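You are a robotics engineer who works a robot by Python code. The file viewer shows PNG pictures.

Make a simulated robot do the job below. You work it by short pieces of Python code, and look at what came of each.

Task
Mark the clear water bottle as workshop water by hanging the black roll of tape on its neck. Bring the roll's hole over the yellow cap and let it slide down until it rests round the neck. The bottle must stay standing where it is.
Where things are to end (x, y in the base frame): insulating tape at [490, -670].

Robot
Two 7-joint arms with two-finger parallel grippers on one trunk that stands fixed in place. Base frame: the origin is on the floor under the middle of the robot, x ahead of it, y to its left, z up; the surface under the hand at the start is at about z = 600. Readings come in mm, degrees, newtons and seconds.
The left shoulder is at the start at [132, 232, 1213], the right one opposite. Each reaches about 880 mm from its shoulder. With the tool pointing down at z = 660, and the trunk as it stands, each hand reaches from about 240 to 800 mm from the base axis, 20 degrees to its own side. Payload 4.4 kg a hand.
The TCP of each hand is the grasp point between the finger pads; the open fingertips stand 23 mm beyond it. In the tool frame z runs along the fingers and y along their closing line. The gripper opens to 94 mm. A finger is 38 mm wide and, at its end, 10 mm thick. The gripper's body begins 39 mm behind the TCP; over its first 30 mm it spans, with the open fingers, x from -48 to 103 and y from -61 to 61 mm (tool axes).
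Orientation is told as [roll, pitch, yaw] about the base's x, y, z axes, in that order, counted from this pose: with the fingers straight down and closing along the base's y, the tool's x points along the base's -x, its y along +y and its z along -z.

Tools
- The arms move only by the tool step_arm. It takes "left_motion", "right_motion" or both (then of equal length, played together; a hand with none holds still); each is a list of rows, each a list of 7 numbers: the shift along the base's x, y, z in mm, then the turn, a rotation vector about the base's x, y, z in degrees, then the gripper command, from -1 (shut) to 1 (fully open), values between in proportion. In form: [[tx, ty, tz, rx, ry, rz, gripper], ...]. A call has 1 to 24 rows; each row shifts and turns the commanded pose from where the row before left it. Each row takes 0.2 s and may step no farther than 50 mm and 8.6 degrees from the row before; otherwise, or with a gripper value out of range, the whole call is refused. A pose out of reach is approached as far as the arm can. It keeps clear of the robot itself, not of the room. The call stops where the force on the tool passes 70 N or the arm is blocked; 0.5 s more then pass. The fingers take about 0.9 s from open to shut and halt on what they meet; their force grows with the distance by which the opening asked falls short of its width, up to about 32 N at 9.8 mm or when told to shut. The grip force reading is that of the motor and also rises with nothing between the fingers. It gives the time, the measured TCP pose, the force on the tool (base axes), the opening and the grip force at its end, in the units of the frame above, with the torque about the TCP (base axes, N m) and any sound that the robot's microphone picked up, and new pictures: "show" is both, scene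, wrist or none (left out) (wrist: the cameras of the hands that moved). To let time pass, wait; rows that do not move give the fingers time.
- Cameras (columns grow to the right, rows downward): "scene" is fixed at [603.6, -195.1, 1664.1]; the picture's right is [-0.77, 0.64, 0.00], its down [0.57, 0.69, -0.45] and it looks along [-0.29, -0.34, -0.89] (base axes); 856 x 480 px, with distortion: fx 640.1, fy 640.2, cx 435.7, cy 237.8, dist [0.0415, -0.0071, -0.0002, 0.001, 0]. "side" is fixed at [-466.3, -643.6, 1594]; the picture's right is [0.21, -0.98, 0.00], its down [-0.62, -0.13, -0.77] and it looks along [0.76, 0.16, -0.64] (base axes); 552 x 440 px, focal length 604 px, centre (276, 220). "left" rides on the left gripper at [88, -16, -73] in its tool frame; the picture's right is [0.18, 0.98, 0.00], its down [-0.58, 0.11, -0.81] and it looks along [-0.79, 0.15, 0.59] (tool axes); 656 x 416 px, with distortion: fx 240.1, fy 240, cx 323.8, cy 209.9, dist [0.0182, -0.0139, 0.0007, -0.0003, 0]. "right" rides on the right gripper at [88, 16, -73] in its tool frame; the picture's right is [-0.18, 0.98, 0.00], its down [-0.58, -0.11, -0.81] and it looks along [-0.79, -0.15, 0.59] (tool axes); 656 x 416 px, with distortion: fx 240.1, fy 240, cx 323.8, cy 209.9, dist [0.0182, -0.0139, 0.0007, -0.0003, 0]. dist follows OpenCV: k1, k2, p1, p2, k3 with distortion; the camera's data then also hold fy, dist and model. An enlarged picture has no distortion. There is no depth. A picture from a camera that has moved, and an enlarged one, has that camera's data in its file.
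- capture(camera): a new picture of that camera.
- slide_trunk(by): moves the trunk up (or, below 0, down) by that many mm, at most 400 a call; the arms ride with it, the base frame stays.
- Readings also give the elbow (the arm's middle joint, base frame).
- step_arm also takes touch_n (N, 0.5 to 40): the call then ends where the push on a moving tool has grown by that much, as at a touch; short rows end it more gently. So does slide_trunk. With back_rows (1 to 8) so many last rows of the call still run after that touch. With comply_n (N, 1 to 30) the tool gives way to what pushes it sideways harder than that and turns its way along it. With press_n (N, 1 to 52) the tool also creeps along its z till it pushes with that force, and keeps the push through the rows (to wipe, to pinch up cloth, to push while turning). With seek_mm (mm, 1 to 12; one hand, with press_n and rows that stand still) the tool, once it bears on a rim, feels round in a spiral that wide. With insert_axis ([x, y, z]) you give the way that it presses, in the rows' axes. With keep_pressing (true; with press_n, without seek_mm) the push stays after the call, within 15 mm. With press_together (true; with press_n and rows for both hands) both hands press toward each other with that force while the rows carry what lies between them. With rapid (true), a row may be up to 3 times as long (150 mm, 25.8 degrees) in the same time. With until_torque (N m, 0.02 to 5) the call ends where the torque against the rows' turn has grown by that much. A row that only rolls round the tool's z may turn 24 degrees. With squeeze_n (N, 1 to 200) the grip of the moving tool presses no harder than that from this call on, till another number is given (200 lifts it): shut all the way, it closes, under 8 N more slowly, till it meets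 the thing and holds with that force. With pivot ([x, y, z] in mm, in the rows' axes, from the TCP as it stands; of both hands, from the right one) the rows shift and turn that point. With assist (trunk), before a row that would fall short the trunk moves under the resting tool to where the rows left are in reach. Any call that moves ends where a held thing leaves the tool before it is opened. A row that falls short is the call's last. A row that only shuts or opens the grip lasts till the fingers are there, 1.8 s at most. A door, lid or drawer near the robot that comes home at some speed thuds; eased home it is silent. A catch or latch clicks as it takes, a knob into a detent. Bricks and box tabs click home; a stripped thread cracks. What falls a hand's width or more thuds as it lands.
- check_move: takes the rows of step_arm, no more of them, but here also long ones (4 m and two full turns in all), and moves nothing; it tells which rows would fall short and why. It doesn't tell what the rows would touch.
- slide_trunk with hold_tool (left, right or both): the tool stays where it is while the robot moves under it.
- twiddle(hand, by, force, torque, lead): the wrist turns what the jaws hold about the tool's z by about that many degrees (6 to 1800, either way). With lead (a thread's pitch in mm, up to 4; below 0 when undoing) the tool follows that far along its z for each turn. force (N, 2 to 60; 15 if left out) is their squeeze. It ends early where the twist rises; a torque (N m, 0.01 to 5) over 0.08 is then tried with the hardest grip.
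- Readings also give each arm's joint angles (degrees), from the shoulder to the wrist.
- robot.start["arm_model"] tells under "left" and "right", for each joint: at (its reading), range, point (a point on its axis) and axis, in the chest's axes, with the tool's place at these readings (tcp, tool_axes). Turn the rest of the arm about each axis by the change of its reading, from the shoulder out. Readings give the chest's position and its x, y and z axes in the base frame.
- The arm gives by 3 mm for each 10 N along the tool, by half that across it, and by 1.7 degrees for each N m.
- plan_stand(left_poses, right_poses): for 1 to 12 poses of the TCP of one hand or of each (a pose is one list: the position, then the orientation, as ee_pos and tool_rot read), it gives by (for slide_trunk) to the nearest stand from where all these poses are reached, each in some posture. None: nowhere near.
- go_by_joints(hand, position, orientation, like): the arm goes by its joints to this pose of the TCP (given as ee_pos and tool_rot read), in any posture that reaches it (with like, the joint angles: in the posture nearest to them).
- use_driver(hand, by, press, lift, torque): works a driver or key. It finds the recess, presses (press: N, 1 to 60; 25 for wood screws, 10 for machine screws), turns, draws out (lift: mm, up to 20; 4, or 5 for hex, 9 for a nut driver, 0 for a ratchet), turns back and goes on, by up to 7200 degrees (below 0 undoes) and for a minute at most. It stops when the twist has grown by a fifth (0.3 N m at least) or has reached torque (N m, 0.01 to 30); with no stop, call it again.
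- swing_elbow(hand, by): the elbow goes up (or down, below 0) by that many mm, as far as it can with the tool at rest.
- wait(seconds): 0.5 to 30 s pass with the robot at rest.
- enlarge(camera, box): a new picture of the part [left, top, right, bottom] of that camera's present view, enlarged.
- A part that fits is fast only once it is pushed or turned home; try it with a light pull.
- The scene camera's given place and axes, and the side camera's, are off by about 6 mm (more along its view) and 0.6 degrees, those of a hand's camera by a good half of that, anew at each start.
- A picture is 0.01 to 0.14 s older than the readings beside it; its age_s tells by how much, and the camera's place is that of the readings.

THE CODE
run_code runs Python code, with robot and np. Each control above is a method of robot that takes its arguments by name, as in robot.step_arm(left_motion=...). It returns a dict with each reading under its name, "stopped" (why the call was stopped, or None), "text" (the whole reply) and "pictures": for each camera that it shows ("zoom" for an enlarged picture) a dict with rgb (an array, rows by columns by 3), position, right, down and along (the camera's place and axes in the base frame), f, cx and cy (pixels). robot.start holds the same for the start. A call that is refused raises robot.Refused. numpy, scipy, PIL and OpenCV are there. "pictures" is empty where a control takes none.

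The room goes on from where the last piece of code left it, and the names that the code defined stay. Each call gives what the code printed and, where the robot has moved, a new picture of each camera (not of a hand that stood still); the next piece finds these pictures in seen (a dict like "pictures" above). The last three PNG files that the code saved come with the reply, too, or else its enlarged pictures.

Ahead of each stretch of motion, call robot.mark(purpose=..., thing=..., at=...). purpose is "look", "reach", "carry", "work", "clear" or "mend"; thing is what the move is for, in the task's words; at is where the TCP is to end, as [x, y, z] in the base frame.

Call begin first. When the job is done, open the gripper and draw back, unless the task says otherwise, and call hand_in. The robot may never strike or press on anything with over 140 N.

Request:
begin()

```text
The code runs in /workdir/runs/start0.
t: 0.0
left_ee_pos: [386.8, -28.9, 1064.2]
left_tool_rot: [0.0, -0.1, 0.0]
left_force: [0.0, -0.2, -0.6]
left_torque: [-0.02, -0.01, -0.01]
left_width: 94.0
left_gripper_force: 0.1
left_joint angles: [159.0, 28.4, -123.2, 129.4, 132.2, -32.8, 89.3]
left_elbow: [363.4, 173.0, 1504.9]
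right_ee_pos: [441.4, -457.0, 1050.0]
right_tool_rot: [-0.1, -0.1, 0.0]
right_force: [-0.2, -0.5, -0.6]
right_torque: [0.05, -0.01, -0.02]
right_width: 93.8
right_gripper_force: 0.1
right_joint angles: [-8.1, 92.9, 26.2, 124.0, 95.0, -91.4, 33.1]
right_elbow: [136.2, -616.9, 1201.6]
trunk travel left (down, up): [-188.0, 200.0]
chest position: [94.9, 1.4, 1181.3]
chest axes: [[0.9685, 0.0002, -0.2489], [-0.0002, 1.0, 0.0], [0.2489, 0.0, 0.9685]]
at 0 s; pictures: scene, right, left, side
```

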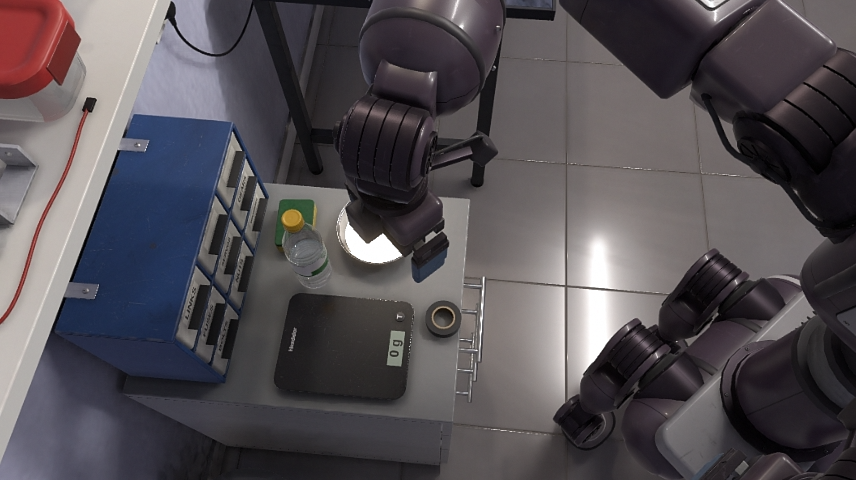

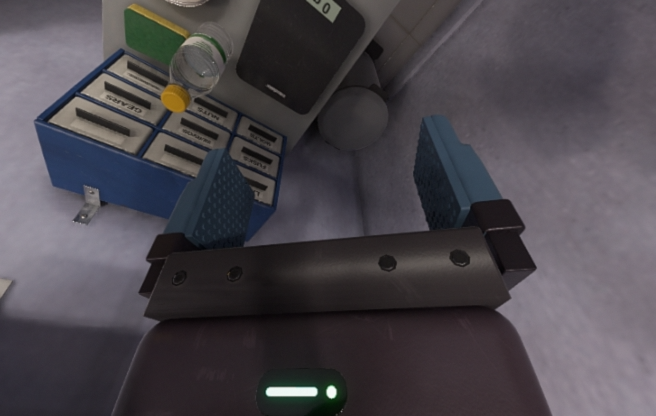

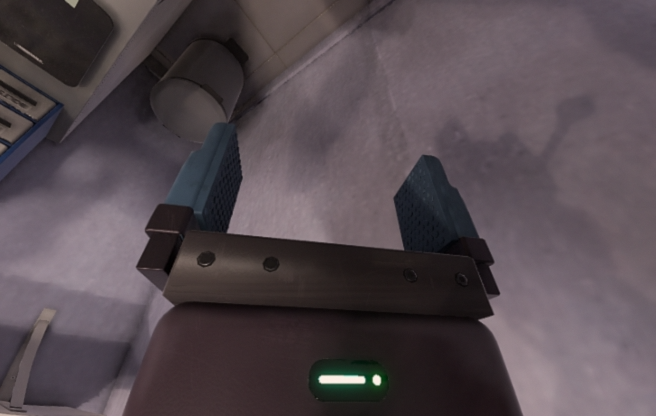

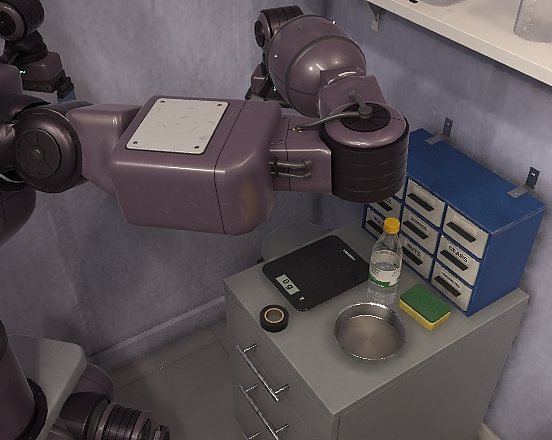

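```python
from PIL import Image
import cv2
S=robot.start
print(S.keys())
for k,p in S['pictures'].items():
    print(k,{a:(b if a!='rgb' else b.shape) for a,b in p.items()})
print(S['arm_model'])
Z={}
Z['st']=robot.enlarge(camera='scene',box=[408,285,478,355])['pictures']['zoom']
Z['sb']=robot.enlarge(camera='scene',box=[255,195,355,295])['pictures']['zoom']
Z['dt']=robot.enlarge(camera='side',box=[244,288,304,348])['pictures']['zoom']
for k in Z: 
    print(k,{a:(b if a!='rgb' else b.shape) for a,b in Z[k].items()})
    Image.fromarray(Z[k]['rgb']).save(k+'.png')
```

```text
dict_keys(['stopped', 'text', 't', 'left_ee_pos', 'left_tool_rot', 'left_force', 'left_torque', 'left_width', 'left_gripper_force', 'left_joint angles', 'left_elbow', 'right_ee_pos', 'right_tool_rot', 'right_force', 'right_torque', 'right_width', 'right_gripper_force', 'right_joint angles', 'right_elbow', 'trunk travel left (down, up)', 'chest position', 'chest axes', 'pictures', 'arm_model'])
scene {'position': array([ 603.6, -195.1, 1664.1]), 'right': array([-0.7687,  0.6396,  0.    ]), 'down': array([ 0.5721,  0.6877, -0.447 ]), 'along': array([-0.2859, -0.3436, -0.8945]), 'f': 640.1, 'cx': 435.7, 'cy': 237.8, 'fy': 640.2, 'dist': array([ 0.0415, -0.0071, -0.0002,  0.001 ,  0.    ]), 'model': 'radial', 'age_s': 0.036, 'rgb': (480, 856, 3)}
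right {'position': array([ 353.3, -439.8, 1121.9]), 'right': array([ 1.856e-01,  9.826e-01, -3.000e-04]), 'down': array([ 0.5815, -0.1095,  0.8061]), 'along': array([ 0.7921, -0.1498, -0.5918]), 'f': 240.1, 'cx': 323.8, 'cy': 209.9, 'fy': 240.0, 'dist': array([ 0.0182, -0.0139,  0.0007, -0.0003,  0.    ]), 'model': 'radial', 'age_s': 0.047, 'rgb': (416, 656, 3)}
left {'position': array([ 300. ,  -44.2, 1136. ]), 'right': array([-1.848e-01,  9.827e-01, -8.000e-04]), 'down': array([0.5809, 0.1099, 0.8065]), 'along': array([ 0.7928,  0.1486, -0.5912]), 'f': 240.1, 'cx': 323.8, 'cy': 209.9, 'fy': 240.0, 'dist': array([ 0.0182, -0.0139,  0.0007, -0.0003,  0.    ]), 'model': 'radial', 'age_s': 0.041, 'rgb': (416, 656, 3)}
side {'position': array([-466.3, -643.6, 1594. ]), 'right': array([ 0.2074, -0.9783,  0.    ]), 'down': array([-0.6215, -0.1318, -0.7722]), 'along': array([ 0.7555,  0.1602, -0.6353]), 'f': 604.4, 'cx': 276.0, 'cy': 220.0, 'age_s': 0.086, 'rgb': (440, 552, 3)}
{'left': {'at': [158.96, 28.36, -123.18, 129.45, 132.18, -32.76, 89.34], 'range': [[-66.0, 170.0], [-23.0, 147.0], [-147.0, 147.0], [2.0, 144.0], [-164.0, 164.0], [-115.0, 115.0], [-172.0, 172.0]], 'point': [[20.0, 170.8, 0.0], [27.8, 232.3, 40.4], [67.4, 222.7, 145.0], [177.8, 175.9, 380.2], [221.7, 98.4, 307.4], [272.3, -28.8, 116.4], [286.0, -28.8, 63.1]], 'axis': [[0.0, -0.9553, -0.2955], [-0.9333, -0.1061, 0.343], [-0.3522, 0.0854, -0.932], [0.7431, 0.631, -0.223], [-0.2156, 0.5412, 0.8128], [-0.9684, -0.0117, -0.2491], [-0.2491, 0.0, 0.9685]], 'slides': [False, False, False, False, False, False, False], 'tcp': [312.7, -28.8, -40.5], 'tool_axes': [[-0.9685, -0.0002, -0.2491], [-0.0002, 1.0, -0.0001], [0.2491, 0.0, -0.9685]]}, 'right': {'at': [-8.11, 92.86, 26.17, 124.02, 95.03, -91.4, 33.06], 'range':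 [[-66.0, 170.0], [-23.0, 147.0], [-147.0, 147.0], [2.0, 144.0], [-164.0, 164.0], [-115.0, 115.0], [-172.0, 172.0]], 'point': [[20.0, -170.8, 0.0], [16.9, -244.7, 0.2], [13.0, -356.8, 6.1], [33.9, -618.9, 29.8], [139.0, -585.2, 62.4], [328.4, -457.2, 117.0], [342.1, -457.3, 63.7]], 'axis': [[0.0, -0.9553, 0.2955], [-0.99, 0.0417, 0.1348], [-0.0349, -0.998, 0.0523], [-0.3139, 0.0606, 0.9475], [0.806, 0.5445, 0.2322], [0.5274, -0.8387, 0.136], [0.2491, -0.0004, -0.9685]], 'slides': [False, False, False, False, False, False, False], 'tcp': [368.7, -457.3, -39.9], 'tool_axes': [[-0.9685, 0.0011, -0.2491], [0.0011, 1.0, -0.0001], [0.2491, -0.0004, -0.9685]]}}
st {'position': array([ 603.6, -195.1, 1664.1]), 'right': array([-0.7687,  0.6396,  0.    ]), 'down': array([ 0.5721,  0.6877, -0.447 ]), 'along': array([-0.2859, -0.3436, -0.8945]), 'f': 4389.7, 'cx': 378.1, 'cy': -323.6, 'age_s': 0.036, 'rgb': (479, 856, 3)}
sb {'position': array([ 603.6, -195.1, 1664.1]), 'right': array([-0.7687,  0.6396,  0.    ]), 'down': array([ 0.5721,  0.6877, -0.447 ]), 'along': array([-0.2859, -0.3436, -0.8945]), 'f': 3069.6, 'cx': 1053.6, 'cy': 204.8, 'age_s': 0.036, 'rgb': (479, 856, 3)}
dt {'position': array([-466.3, -643.6, 1594. ]), 'right': array([ 0.2074, -0.9783,  0.    ]), 'down': array([-0.6215, -0.1318, -0.7722]), 'along': array([ 0.7555,  0.1602, -0.6353]), 'f': 4432.6, 'cx': 290.7, 'cy': -498.7, 'age_s': 0.086, 'rgb': (440, 552, 3)}
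at 0 s; pictures: st.png, sb.png, dt.png
```

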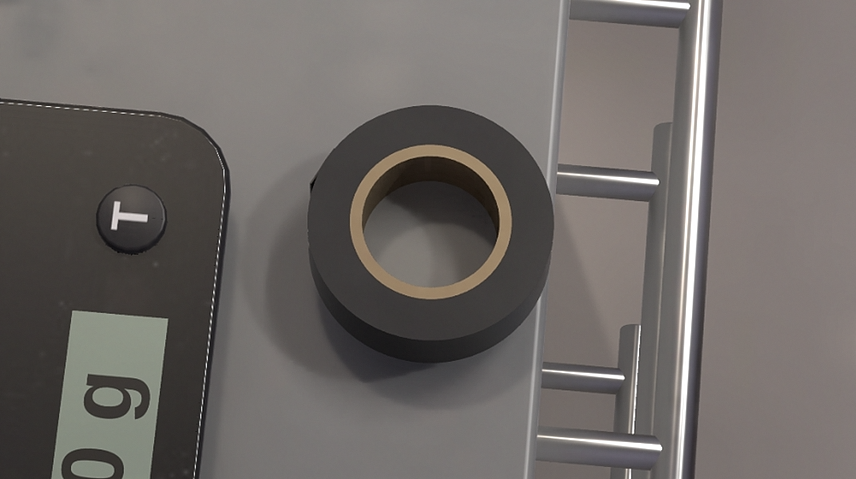

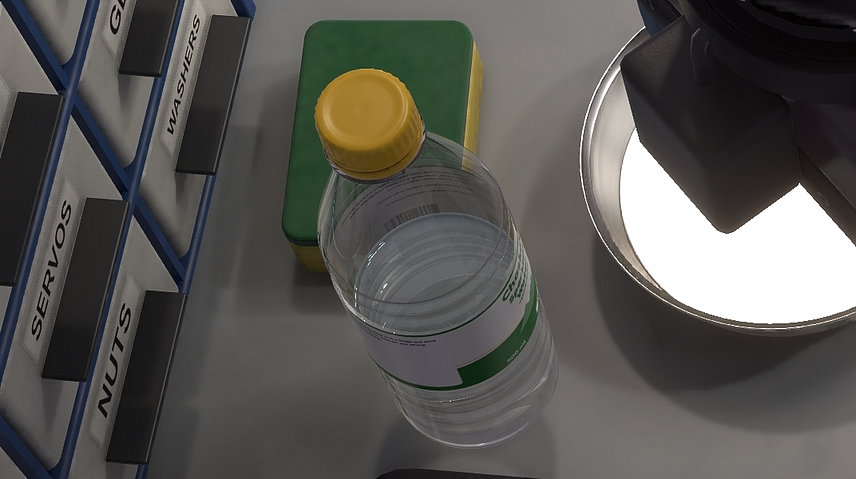

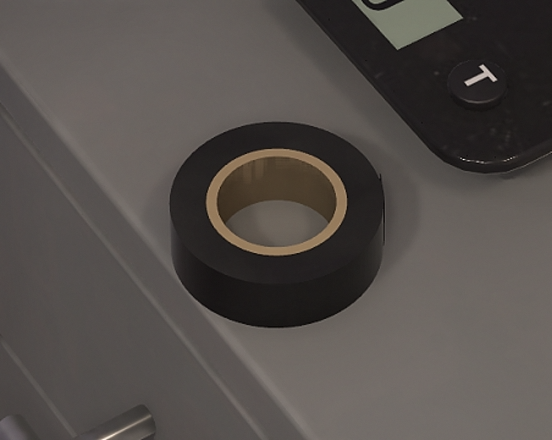

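```python
Z['db']=robot.enlarge(camera='side',box=[340,210,440,310])['pictures']['zoom']
Z['dc']=robot.enlarge(camera='side',box=[365,208,415,258])['pictures']['zoom']
Z['rb']=robot.enlarge(camera='right',box=[140,10,260,130])['pictures']['zoom']
for k in ['db','dc','rb']: 
    print(k,{a:(b if a!='rgb' else b.shape) for a,b in Z[k].items()})
    Image.fromarray(Z[k]['rgb']).save(k+'.png')
```

```text
db {'position': array([-466.3, -643.6, 1594. ]), 'right': array([ 0.2074, -0.9783,  0.    ]), 'down': array([-0.6215, -0.1318, -0.7722]), 'along': array([ 0.7555,  0.1602, -0.6353]), 'f': 2659.6, 'cx': -225.6, 'cy': 44.0, 'age_s': 0.086, 'rgb': (440, 552, 3)}
dc {'position': array([-466.3, -643.6, 1594. ]), 'right': array([ 0.2074, -0.9783,  0.    ]), 'down': array([-0.6215, -0.1318, -0.7722]), 'along': array([ 0.7555,  0.1602, -0.6353]), 'f': 5319.1, 'cx': -727.2, 'cy': 105.6, 'age_s': 0.086, 'rgb': (440, 552, 3)}
rb {'position': array([ 353.3, -439.8, 1121.9]), 'right': array([ 1.856e-01,  9.826e-01, -3.000e-04]), 'down': array([ 0.5815, -0.1095,  0.8061]), 'along': array([ 0.7921, -0.1498, -0.5918]), 'f': 832.1, 'cx': 756.2, 'cy': 693.8, 'age_s': 0.047, 'rgb': (418, 656, 3)}
at 0 s; pictures: db.png, dc.png, rb.png
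```

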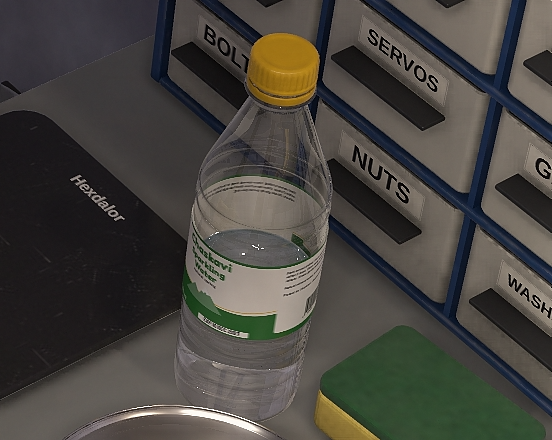

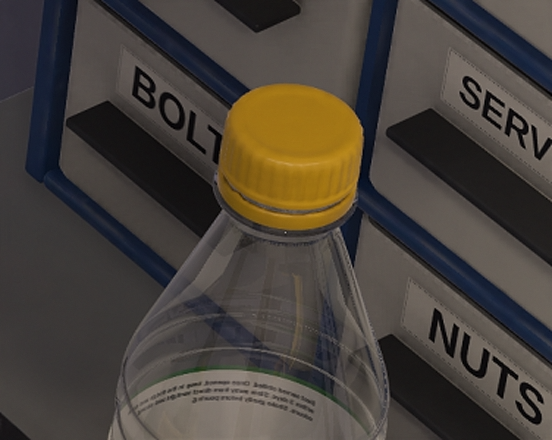

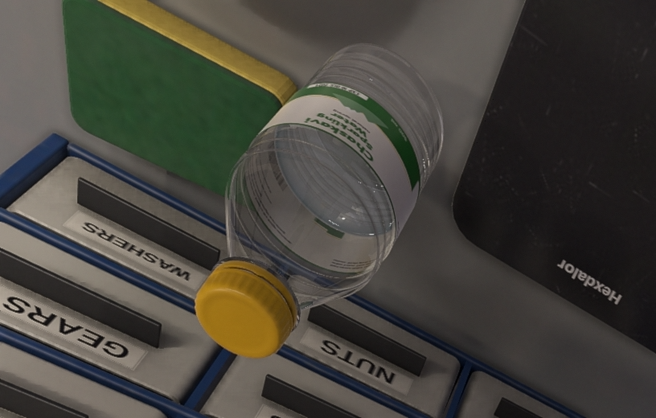

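```python
def ray(p,u,v):
    if 'dist' in p and p.get('dist') is not None:
        K=np.array([[p['f'],0,p['cx']],[0,p.get('fy',p['f']),p['cy']],[0,0,1]])
        x,y=cv2.undistortPoints(np.array([[[u,v]]],float),K,np.array(p['dist']))[0,0]
    else:
        x=(u-p['cx'])/p['f'];y=(v-p['cy'])/p['f']
    d=p['along']+x*p['right']+y*p['down']
    return np.array(p['position'],float),d/np.linalg.norm(d)
def proj(p,X):
    X=np.atleast_2d(X)-p['position']
    x=X@p['right']/(X@p['along']);y=X@p['down']/(X@p['along'])
    if p.get('dist') is not None:
        k1,k2,p1,p2,k3=p['dist'];r2=x*x+y*y;s=1+k1*r2+k2*r2*r2+k3*r2**3
        x,y=x*s+2*p1*x*y+p2*(r2+2*x*x),y*s+p1*(r2+2*y*y)+2*p2*x*y
    return np.c_[p['cx']+p['f']*x,p['cy']+p.get('fy',p['f'])*y]
def tri(rs):
    A=np.zeros((3,3));b=np.zeros(3)
    for o,d in rs:
        M=np.eye(3)-np.outer(d,d);A+=M;b+=M@o
    X=np.linalg.solve(A,b)
    return X,[np.linalg.norm(np.cross(X-o,d)).round(1) for o,d in rs]
def atz(p,u,v,z):
    o,d=ray(p,u,v);return o+d*(z-o[2])/d[2]
np.set_printoptions(precision=2,suppress=True)
T=tri([ray(Z['st'],431,222),ray(Z['dt'],276.5,202)]);print('tape top',T)
C=tri([ray(Z['sb'],362,108),ray(Z['dc'],295,124),ray(Z['rb'],240,317)]);print('cap',C)
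print(tri([ray(Z['sb'],362,108),ray(Z['dc'],295,124)]))
print(tri([ray(Z['sb'],362,108),ray(Z['rb'],240,317)]))
print(tri([ray(Z['dc'],295,124),ray(Z['rb'],240,317)]))
def size(p,X,px): return px*((X-p['position'])@p['along'])/p['f']
print('tape OD',size(Z['st'],T[0],246),size(Z['dt'],T[0],215),'core',size(Z['st'],T[0],162),'ID',size(Z['st'],T[0],137),size(Z['dt'],T[0],119))
print('cap',size(Z['sb'],C[0],100),size(Z['dc'],C[0],139),size(Z['rb'],C[0],98))
# T button
print('T', tri([ray(Z['st'],131,216),ray(Z['dt'],478,78)]))
```

```text
tape top (array([ 361.69, -464.57,  639.31]), [np.float64(0.7), np.float64(0.7)])
cap (array([ 482.94, -673.29,  825.8 ]), [np.float64(6.8), np.float64(5.6), np.float64(11.1)])
(array([ 480.21, -676.9 ,  832.37]), [np.float64(0.5), np.float64(0.5)])
(array([ 481.67, -670.84,  824.8 ]), [np.float64(8.8), np.float64(8.8)])
(array([ 490.76, -673.7 ,  816.8 ]), [np.float64(7.1), np.float64(7.1)])
tape OD 60.43510074471511 61.151271631805464 core 39.79872488066604 ID 33.65694634969906 33.846517786906276
cap 30.905175359504145 31.369993627447574 36.85113328847477
T (array([ 418.02, -512.34,  642.15]), [np.float64(0.4), np.float64(0.4)])
at 0 s; pictures: none, as the robot has not moved
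```

```python
Z['s1']=robot.enlarge(camera='scene',box=[160,180,480,400])['pictures']['zoom']
Z['d1']=robot.enlarge(camera='side',box=[250,200,460,368])['pictures']['zoom']
Z['r1']=robot.enlarge(camera='right',box=[100,0,380,178])['pictures']['zoom']
for k in ['s1','d1','r1']: 
    im=Image.fromarray(Z[k]['rgb']);im.resize((im.width*2,im.height*2),Image.LANCZOS).save(k+'.png')
for z in (619,): print(atz(Z['st'],431,222,z),atz(Z['dt'],276.5,202,z))
```

```text
[ 357.13 -470.57  619.  ] [ 378.96 -460.15  619.  ]
at 0 s; pictures: s1.png, d1.png, r1.png
```

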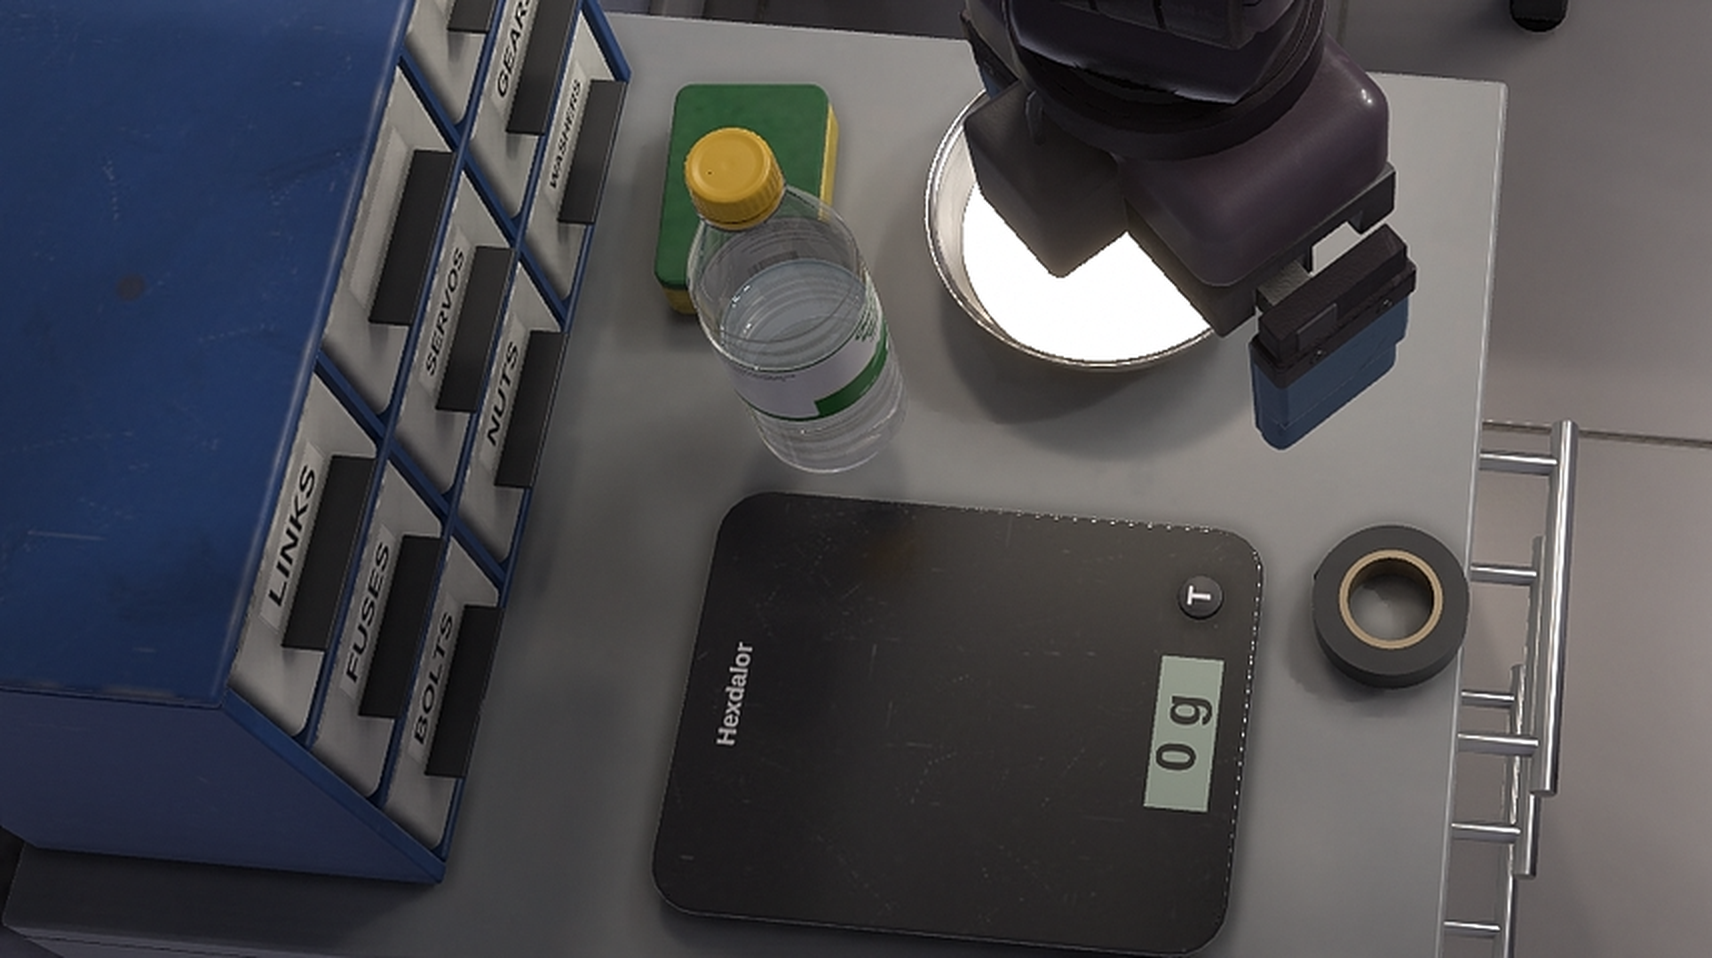

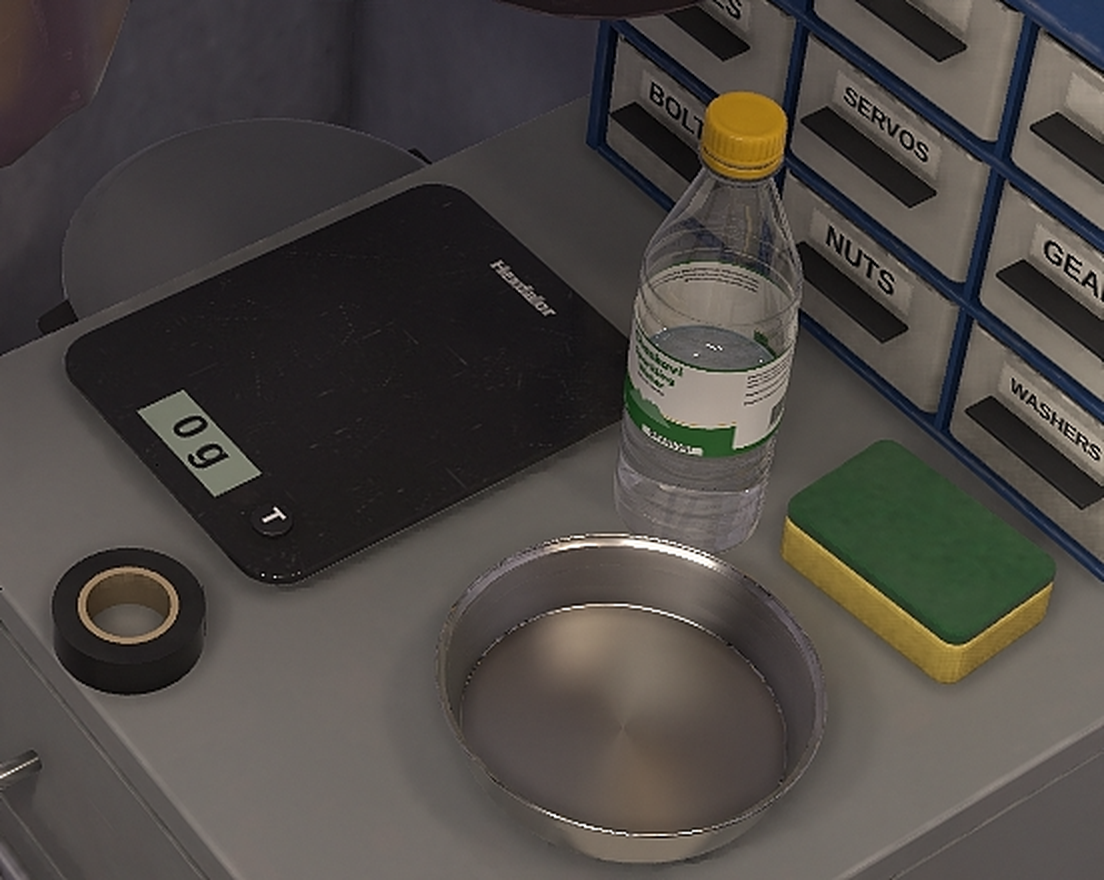

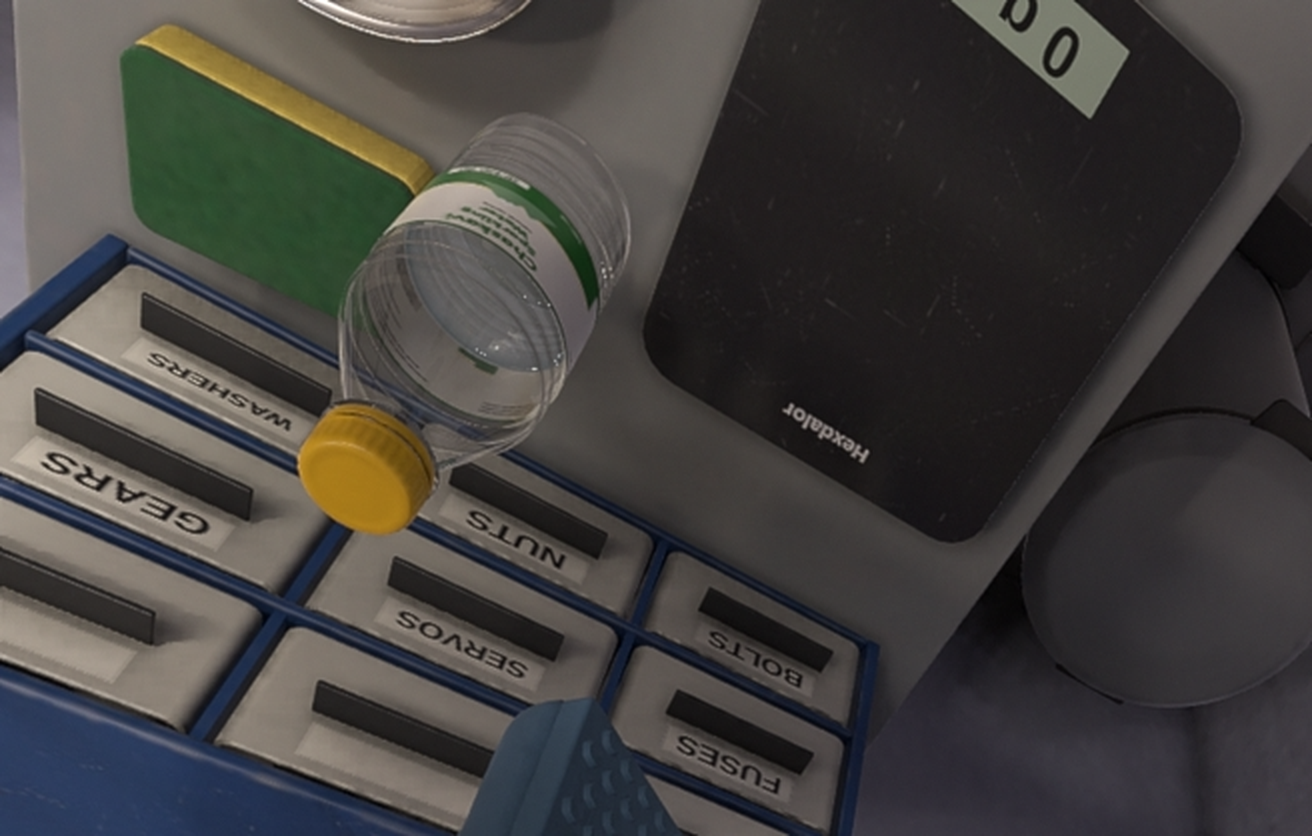

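```python
from scipy.optimize import least_squares
from scipy.spatial.transform import Rotation as Rot
def adj(p,d):
    q=dict(p);R=Rot.from_rotvec(np.radians(d[3:6])).as_matrix()
    q['position']=p['position']+d[:3]
    for a in('right','down','along'):q[a]=R@p[a]
    return q
obs={'A':[('s1',603,406),('d1',68.5,205.5),('r1',565,25.5)],
'B':[('s1',572,403),('d1',91.5,195),('r1',545.5,59.5)],
'C':[('s1',612,330),('d1',107,248.5)],'D':[('s1',581.5,328),('d1',131,237)],
'H':[('s1',367.5,347),('d1',261.5,144),('r1',413,216.5)],
'S1':[('s1',237,205.5),('d1',400.5,61),('r1',281.5,317)],
'S2':[('s1',254,124),('d1',456.5,103),('r1',197.5,280)],
'cap':[('sb',362,108),('dc',295,124),('rb',240,317)],
'tape':[('st',431,222),('dt',276.5,202)]}
names=list(obs);ci={'s':0,'d':1,'r':2}
sig=np.array([[6,6,6,.5,.5,.5]]*2+[[3,3,3,.3,.3,.3]])
def res(x):
    d=x[:18].reshape(3,6);P=x[18:].reshape(-1,3);r=list((d/sig).ravel())
    for n,X in zip(names,P):
        for k,u,v in obs[n]:
            q=adj(Z[k],d[ci[k[0]]]);e=(proj(q,X)[0]-[u,v])*((X-q['position'])@q['along'])/q['f'];r+=list(e/0.6)
    r+=list((P[names.index('cap')][:2]-[490,-670])/4)
    r+=[(P[0,2]-P[i,2])/0.5 for i in (1,2,3,4)]
    return np.array(r)
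x0=np.r_[np.zeros(18),np.concatenate([tri([ray(Z[k],u,v) for k,u,v in obs[n]])[0] for n in names])]
sol=least_squares(res,x0);D=sol.x[:18].reshape(3,6);print(D,sol.cost)
for n,X in zip(names,sol.x[18:].reshape(-1,3)):print(n,X)
sc=adj(S['pictures']['scene'],D[0]);sd=adj(S['pictures']['side'],D[1]);rc=adj(S['pictures']['right'],D[2])
print('box top front corner',tri([ray(sc,232,122),ray(sd,490,233),ray(rc,37,122)]))
print('other',atz(sc,160,343,835))
print('table corners',tri([ray(sc,469,199),ray(sd,334,414)]),tri([ray(sc,452,419),ray(sd,224,279)]))
# shelf edge: intersect planes
def plane(p,a,b):
    o,d1=ray(p,*a);_,d2=ray(p,*b);n=np.cross(d1,d2);return n/np.linalg.norm(n),o
n,o=plane(sd,(395,0),(552,66))
for uv in [(160,0),(80,215),(0,425)]:
    o2,d=ray(sc,*uv);print('shelf',o2+d*((o-o2)@n)/(d@n))
```

```text
[[ 1.99  5.22  0.76  0.53 -0.62 -0.13]
 [-1.75  4.   -7.04  0.12  0.17  0.02]
 [ 1.17 -1.47  1.57  0.01  0.43  0.23]] 8.602747883412022
A [ 478.34 -435.36  614.85]
B [ 495.31 -452.26  614.85]
C [ 435.68 -477.66  614.84]
D [ 452.92 -494.61  614.76]
H [ 589.98 -589.29  614.95]
S1 [ 603.82 -698.81  719.82]
S2 [ 558.86 -746.78  720.02]
cap [ 487.82 -671.49  812.4 ]
tape [ 369.86 -454.91  614.74]
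box top front corner (array([ 466.95, -855.66,  836.25]), [np.float64(1.4), np.float64(1.6), np.float64(1.1)])
other [ 730.07 -614.21  835.  ]
table corners (array([ 174.91, -610.11,  594.31]), [np.float64(0.3), np.float64(0.3)]) (array([ 466.77, -317.48,  600.68]), [np.float64(0.9), np.float64(0.9)])
shelf [ 507.18 -711.64 1216.42]
shelf [ 669.57 -555.05 1211.18]
shelf [ 785.11 -442.12 1207.96]
at 0 s; pictures: none, as the robot has not moved
```

```python
R0=np.diag([-1.,1,-1])
def Rtool(rpy): return Rot.from_euler('xyz',rpy,degrees=True).as_matrix()@R0
def ease(n):
    t=np.arange(n+1)/n;return t*t*(3-2*t)
def rows_to(st,pos,rpy,n,g,via=None):
    p0=np.array(st['right_ee_pos'],float);pos=np.array(pos,float)
    rv=np.degrees(Rot.from_matrix(Rtool(rpy)@Rtool(st['right_tool_rot']).T).as_rotvec()) if rpy is not None else np.zeros(3)
    s=ease(n);cp=[p0]+[np.array(v,float) for v in (via or [])]+[pos]
    from math import comb
    m=len(cp)-1
    P=sum(comb(m,i)*((1-s)**(m-i)*s**i)[:,None]*cp[i] for i in range(m+1))
    return [list(map(float,np.r_[P[i+1]-P[i],rv*(s[i+1]-s[i]),g])) for i in range(n)]
r1=rows_to(S,[370,-455,690],[0,0,-45],14,1,via=[[370,-455,850]])
print(np.array(r1))
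print(robot.check_move(right_motion=r1+[[0,0,-68,0,0,0,1],[0,0,200,0,0,0,-1],[118,-216,70,0,0,0,-1],[0,0,-90,0,0,0,-1]])['text'])
print(robot.plan_stand(right_poses=[[370,-455,622,0,0,-45],[488,-671,890,0,0,-45],[488,-671,800,0,0,-45]])['text'])
```

```text
[[ -2.07   0.06  -5.82   0.     0.    -0.66   1.  ]
 [ -5.62   0.16 -16.21   0.01   0.    -1.84   1.  ]
 [ -8.17   0.23 -24.64   0.01   0.    -2.82   1.  ]
 [ -9.64   0.27 -31.06   0.01   0.    -3.61   1.  ]
 [-10.06   0.28 -35.49   0.01   0.01  -4.2    1.  ]
 [ -9.58   0.27 -38.02   0.01   0.01  -4.59   1.  ]
 [ -8.41   0.24 -38.76   0.01   0.01  -4.79   1.  ]
 [ -6.79   0.19 -37.86   0.01   0.01  -4.79   1.  ]
 [ -4.99   0.14 -35.45   0.01   0.01  -4.59   1.  ]
 [ -3.26   0.09 -31.68   0.01   0.01  -4.2    1.  ]
 [ -1.81   0.05 -26.67   0.01   0.    -3.61   1.  ]
 [ -0.78   0.02 -20.49   0.01   0.    -2.82   1.  ]
 [ -0.2    0.01 -13.18   0.01   0.    -1.84   1.  ]
 [ -0.02   0.    -4.67   0.     0.    -0.66   1.  ]]
every row is in reach
by: -100.0
at 0 s; pictures: scene, side
```

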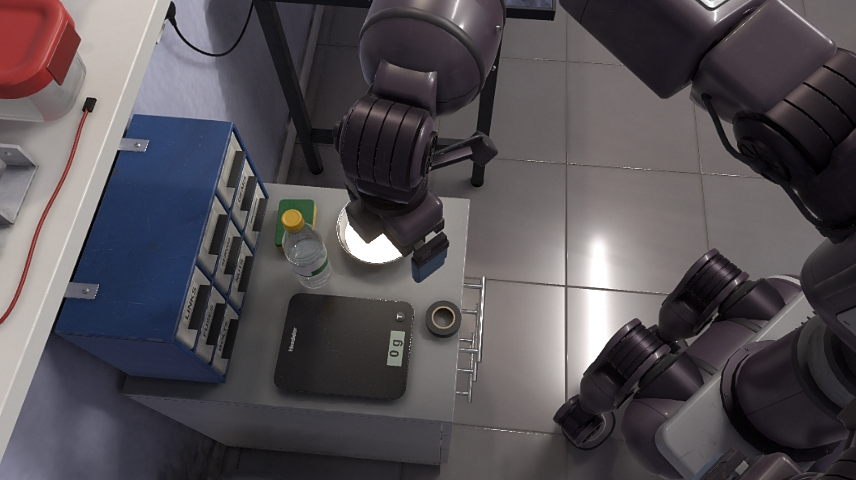

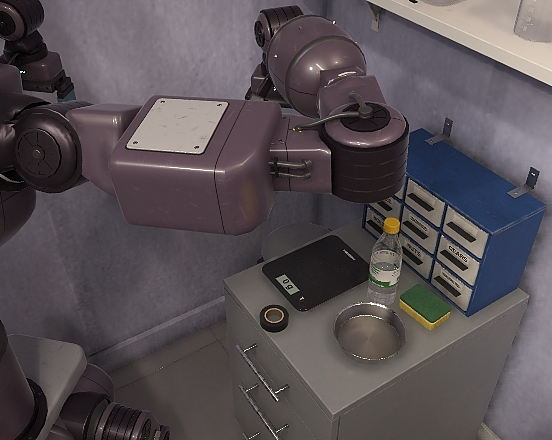

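```python
for p in [[370,-455,622,0,0,-45],[488,-671,890,0,0,-45],[488,-671,800,0,0,-45],[370,-455,690,0,0,-45]]:
    print(p,robot.plan_stand(right_poses=[p])['text'])
for dz in (-80,-100,-130,-160):
    print(dz,robot.check_move(right_motion=r1+[[0,0,dz,0,0,0,1]])['text'])
for dz in (-110,-150,-190):
    print(dz,robot.check_move(right_motion=r1+[[0,0,-68,0,0,0,1],[0,0,200,0,0,0,-1],[118,-216,70,0,0,0,-1],[0,0,dz,0,0,0,-1]])['text'])
```

```text
[370, -455, 622, 0, 0, -45] by: 0.0
[488, -671, 890, 0, 0, -45] by: 0.0
[488, -671, 800, 0, 0, -45] by: -100.0
[370, -455, 690, 0, 0, -45] by: 0.0
-80 every row is in reach
-100 every row is in reach
-130 every row is in reach
-160 every row is in reach
-110 every row is in reach
-150 every row is in reach
-190 every row is in reach
at 0 s; pictures: scene, side
```

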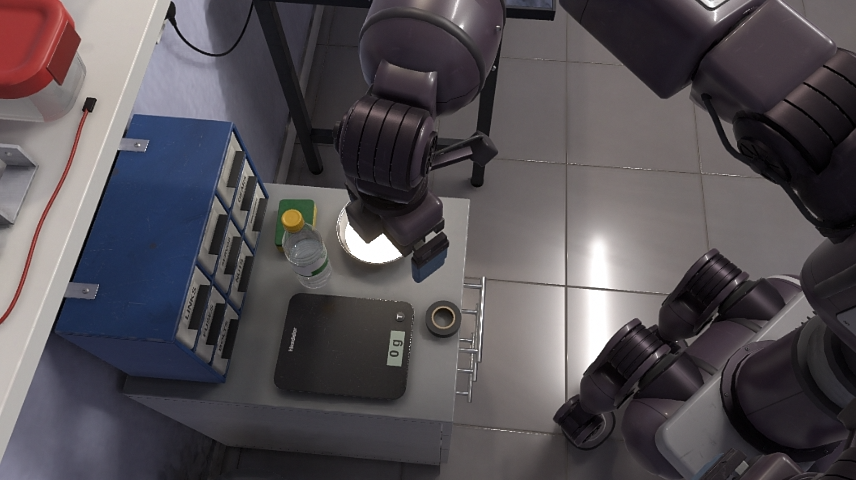

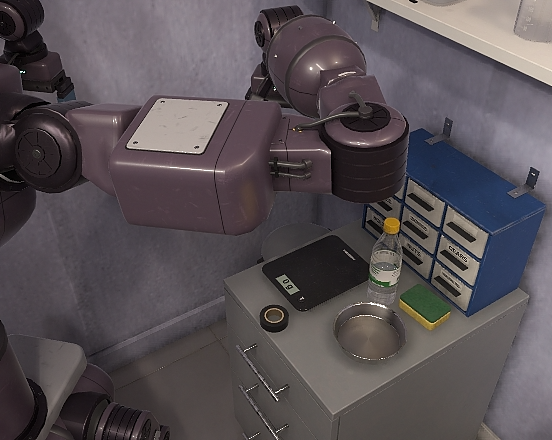

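```python
robot.mark(purpose='reach',thing='black roll of tape',at=[370,-455,622])
st=robot.step_arm(right_motion=r1,show='none');print(st['text'])
Z['p1full']=robot.capture(camera='right')['pictures']['right']
st1=st
uv=proj(Z['p1full'],[370,-455,608])[0];print(uv)
Z['p1']=robot.enlarge(camera='right',box=[int(uv[0]-80),max(0,int(uv[1]-60)),int(uv[0]+80),int(uv[1]+60)])['pictures']['zoom']
```

```text
t: 3.3
left_ee_pos: [386.7, -28.9, 1064.3]
left_tool_rot: [0.0, -0.1, 0.0]
left_force: [-0.8, -0.4, 0.2]
left_torque: [-0.04, -0.01, -0.02]
left_width: 94.0
left_gripper_force: 0.1
left_joint angles: [159.0, 28.4, -123.2, 129.5, 132.2, -32.8, 89.4]
left_elbow: [363.4, 173.0, 1504.9]
right_ee_pos: [369.4, -454.4, 689.1]
right_tool_rot: [0.1, 0.2, -45.3]
right_force: [0.7, 0.4, 1.1]
right_torque: [0.01, 0.01, 0.01]
right_width: 93.8
right_gripper_force: 0.1
right_joint angles: [-5.0, 60.2, -14.8, 110.1, 49.4, -70.4, 70.0]
right_elbow: [67.7, -567.0, 984.0]
right joints allow a turn about the tool's z of: [160.0, -270.0]
trunk travel left (down, up): [-188.0, 200.0]
chest position: [94.8, 1.4, 1181.3]
chest axes: [[0.9685, 0.0, -0.2489], [0.0, 1.0, 0.0], [0.2489, 0.0, 0.9685]]
[324.07 108.02]
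at 3 s; pictures: scene, right, side, 028_zoom.png
```

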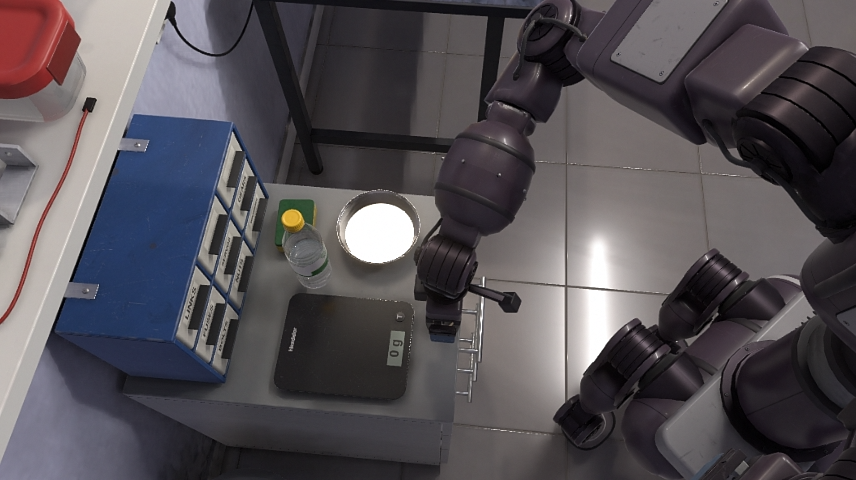

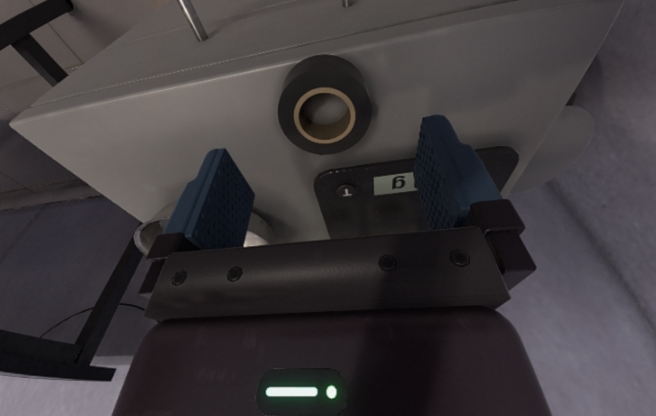

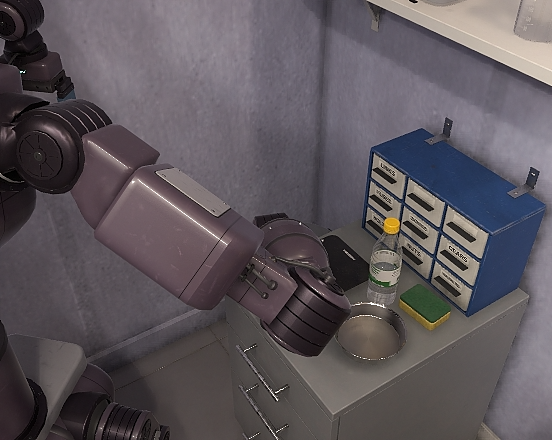

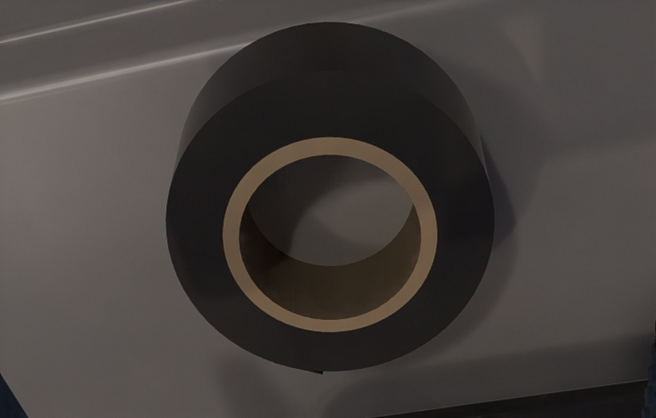

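```python
from scipy.ndimage import map_coordinates, gaussian_filter
def edge_pts(p,c,r,w=1.2,ang=None,sign=0,chan=None,B=np.eye(3)):
    im=p['rgb'].astype(float);g=im.mean(2) if chan is None else im@np.array(chan,float)
    g=gaussian_filter(g,0.8)
    out=[]
    for a in (np.radians(np.arange(0,360,4)) if ang is None else np.radians(ang)):
        rr=np.linspace(r-w,r+w,61);e=B[:,0]*np.cos(a)+B[:,1]*np.sin(a)
        uv=proj(p,np.array(c)+rr[:,None]*e)
        if uv.min()<2 or uv[:,0].max()>g.shape[1]-3 or uv[:,1].max()>g.shape[0]-3: continue
        v=map_coordinates(g,[uv[:,1]-.5,uv[:,0]-.5],order=3,prefilter=False);d=np.gradient(v)
        d=np.abs(d) if sign==0 else d*sign
        i=d.argmax()
        if 0<i<60: out.append(uv[i])
    return np.array(out)
def fitc(P):
    f=lambda x:np.hypot(P[:,0]-x[0],P[:,1]-x[1])-x[2]
    s=least_squares(f,[*P[:,:2].mean(0),20],loss='soft_l1',f_scale=.1);return s.x,np.median(np.abs(s.fun))
def circ(p,uv,z): return fitc(np.array([atz(p,u,v,z) for u,v in uv]))
p=Z['p1']
c,_=circ(p,[(223,235),(437,232),(330,137),(330,332)],615);print(c)
E1={}
E1['core']=edge_pts(p,[c[0],c[1],615],c[2],sign=-1);print(circ(p,E1['core'],615))
E1['id']=edge_pts(p,[c[0],c[1],615],c[2]-3,sign=1);print(circ(p,E1['id'],615))
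E1['od']=edge_pts(p,[c[0],c[1],615],c[2]*1.52,sign=1,ang=np.arange(-140,50,4));print(circ(p,E1['od'],615))
for z in (600,598,596,594): print(z,circ(p,[(330,22),(250,44),(410,44),(200,97),(462,97)],z))
# scene view circles
q=adj(Z['st'],D[0]);c2=atz(q,431,222,615)
Es={'core':edge_pts(q,c2,20.3,sign=-1),'id':edge_pts(q,c2,17.3,sign=1)}
for k in Es:print('scene',k,circ(q,Es[k],615))
q=adj(Z['dt'],D[1]);c2=atz(q,276.5,202,615)
Ed={'core':edge_pts(q,c2,20.3,sign=-1),'id':edge_pts(q,c2,17.3,sign=1)}
for k in Ed:print('side',k,circ(q,Ed[k],615))
Z['f1']=robot.enlarge(camera='right',box=[130,130,300,330])['pictures']['zoom']
Z['f2']=robot.enlarge(camera='right',box=[370,100,550,320])['pictures']['zoom']
Z['f3']=robot.enlarge(camera='right',box=[310,140,440,222])['pictures']['zoom']
for k in ['f1','f2','f3']: 
    im=Image.fromarray(Z[k]['rgb']).point(lambda v:255*(v/255)**.6);im.resize((im.width*2,im.height*2),Image.LANCZOS).save(k+'.png')
```

```text
[ 372.16 -457.57   20.63]
(array([ 372.18, -457.57,   20.66]), np.float64(0.02862471830024127))
(array([ 372.18, -457.54,   17.54]), np.float64(0.020687578464546164))
(array([ 372.31, -457.67,   31.31]), np.float64(0.025008250770000018))
600 (array([ 370.39, -454.74,   29.62]), np.float64(0.04102410223647368))
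598 (array([ 371.03, -455.66,   29.99]), np.float64(0.0414415250107929))
596 (array([ 371.66, -456.59,   30.36]), np.float64(0.04185693027763193))
594 (array([ 372.3 , -457.51,   30.73]), np.float64(0.042270355679374205))
scene core (array([ 369.88, -455.1 ,   20.27]), np.float64(0.013068887562523557))
scene id (array([ 369.92, -455.08,   17.25]), np.float64(0.01334367607315734))
side core (array([ 369.96, -454.79,   20.35]), np.float64(0.016202898059320958))
side id (array([ 369.97, -454.8 ,   17.3 ]), np.float64(0.020769303519985627))
at 3 s; pictures: f1.png, f2.png, f3.png
```

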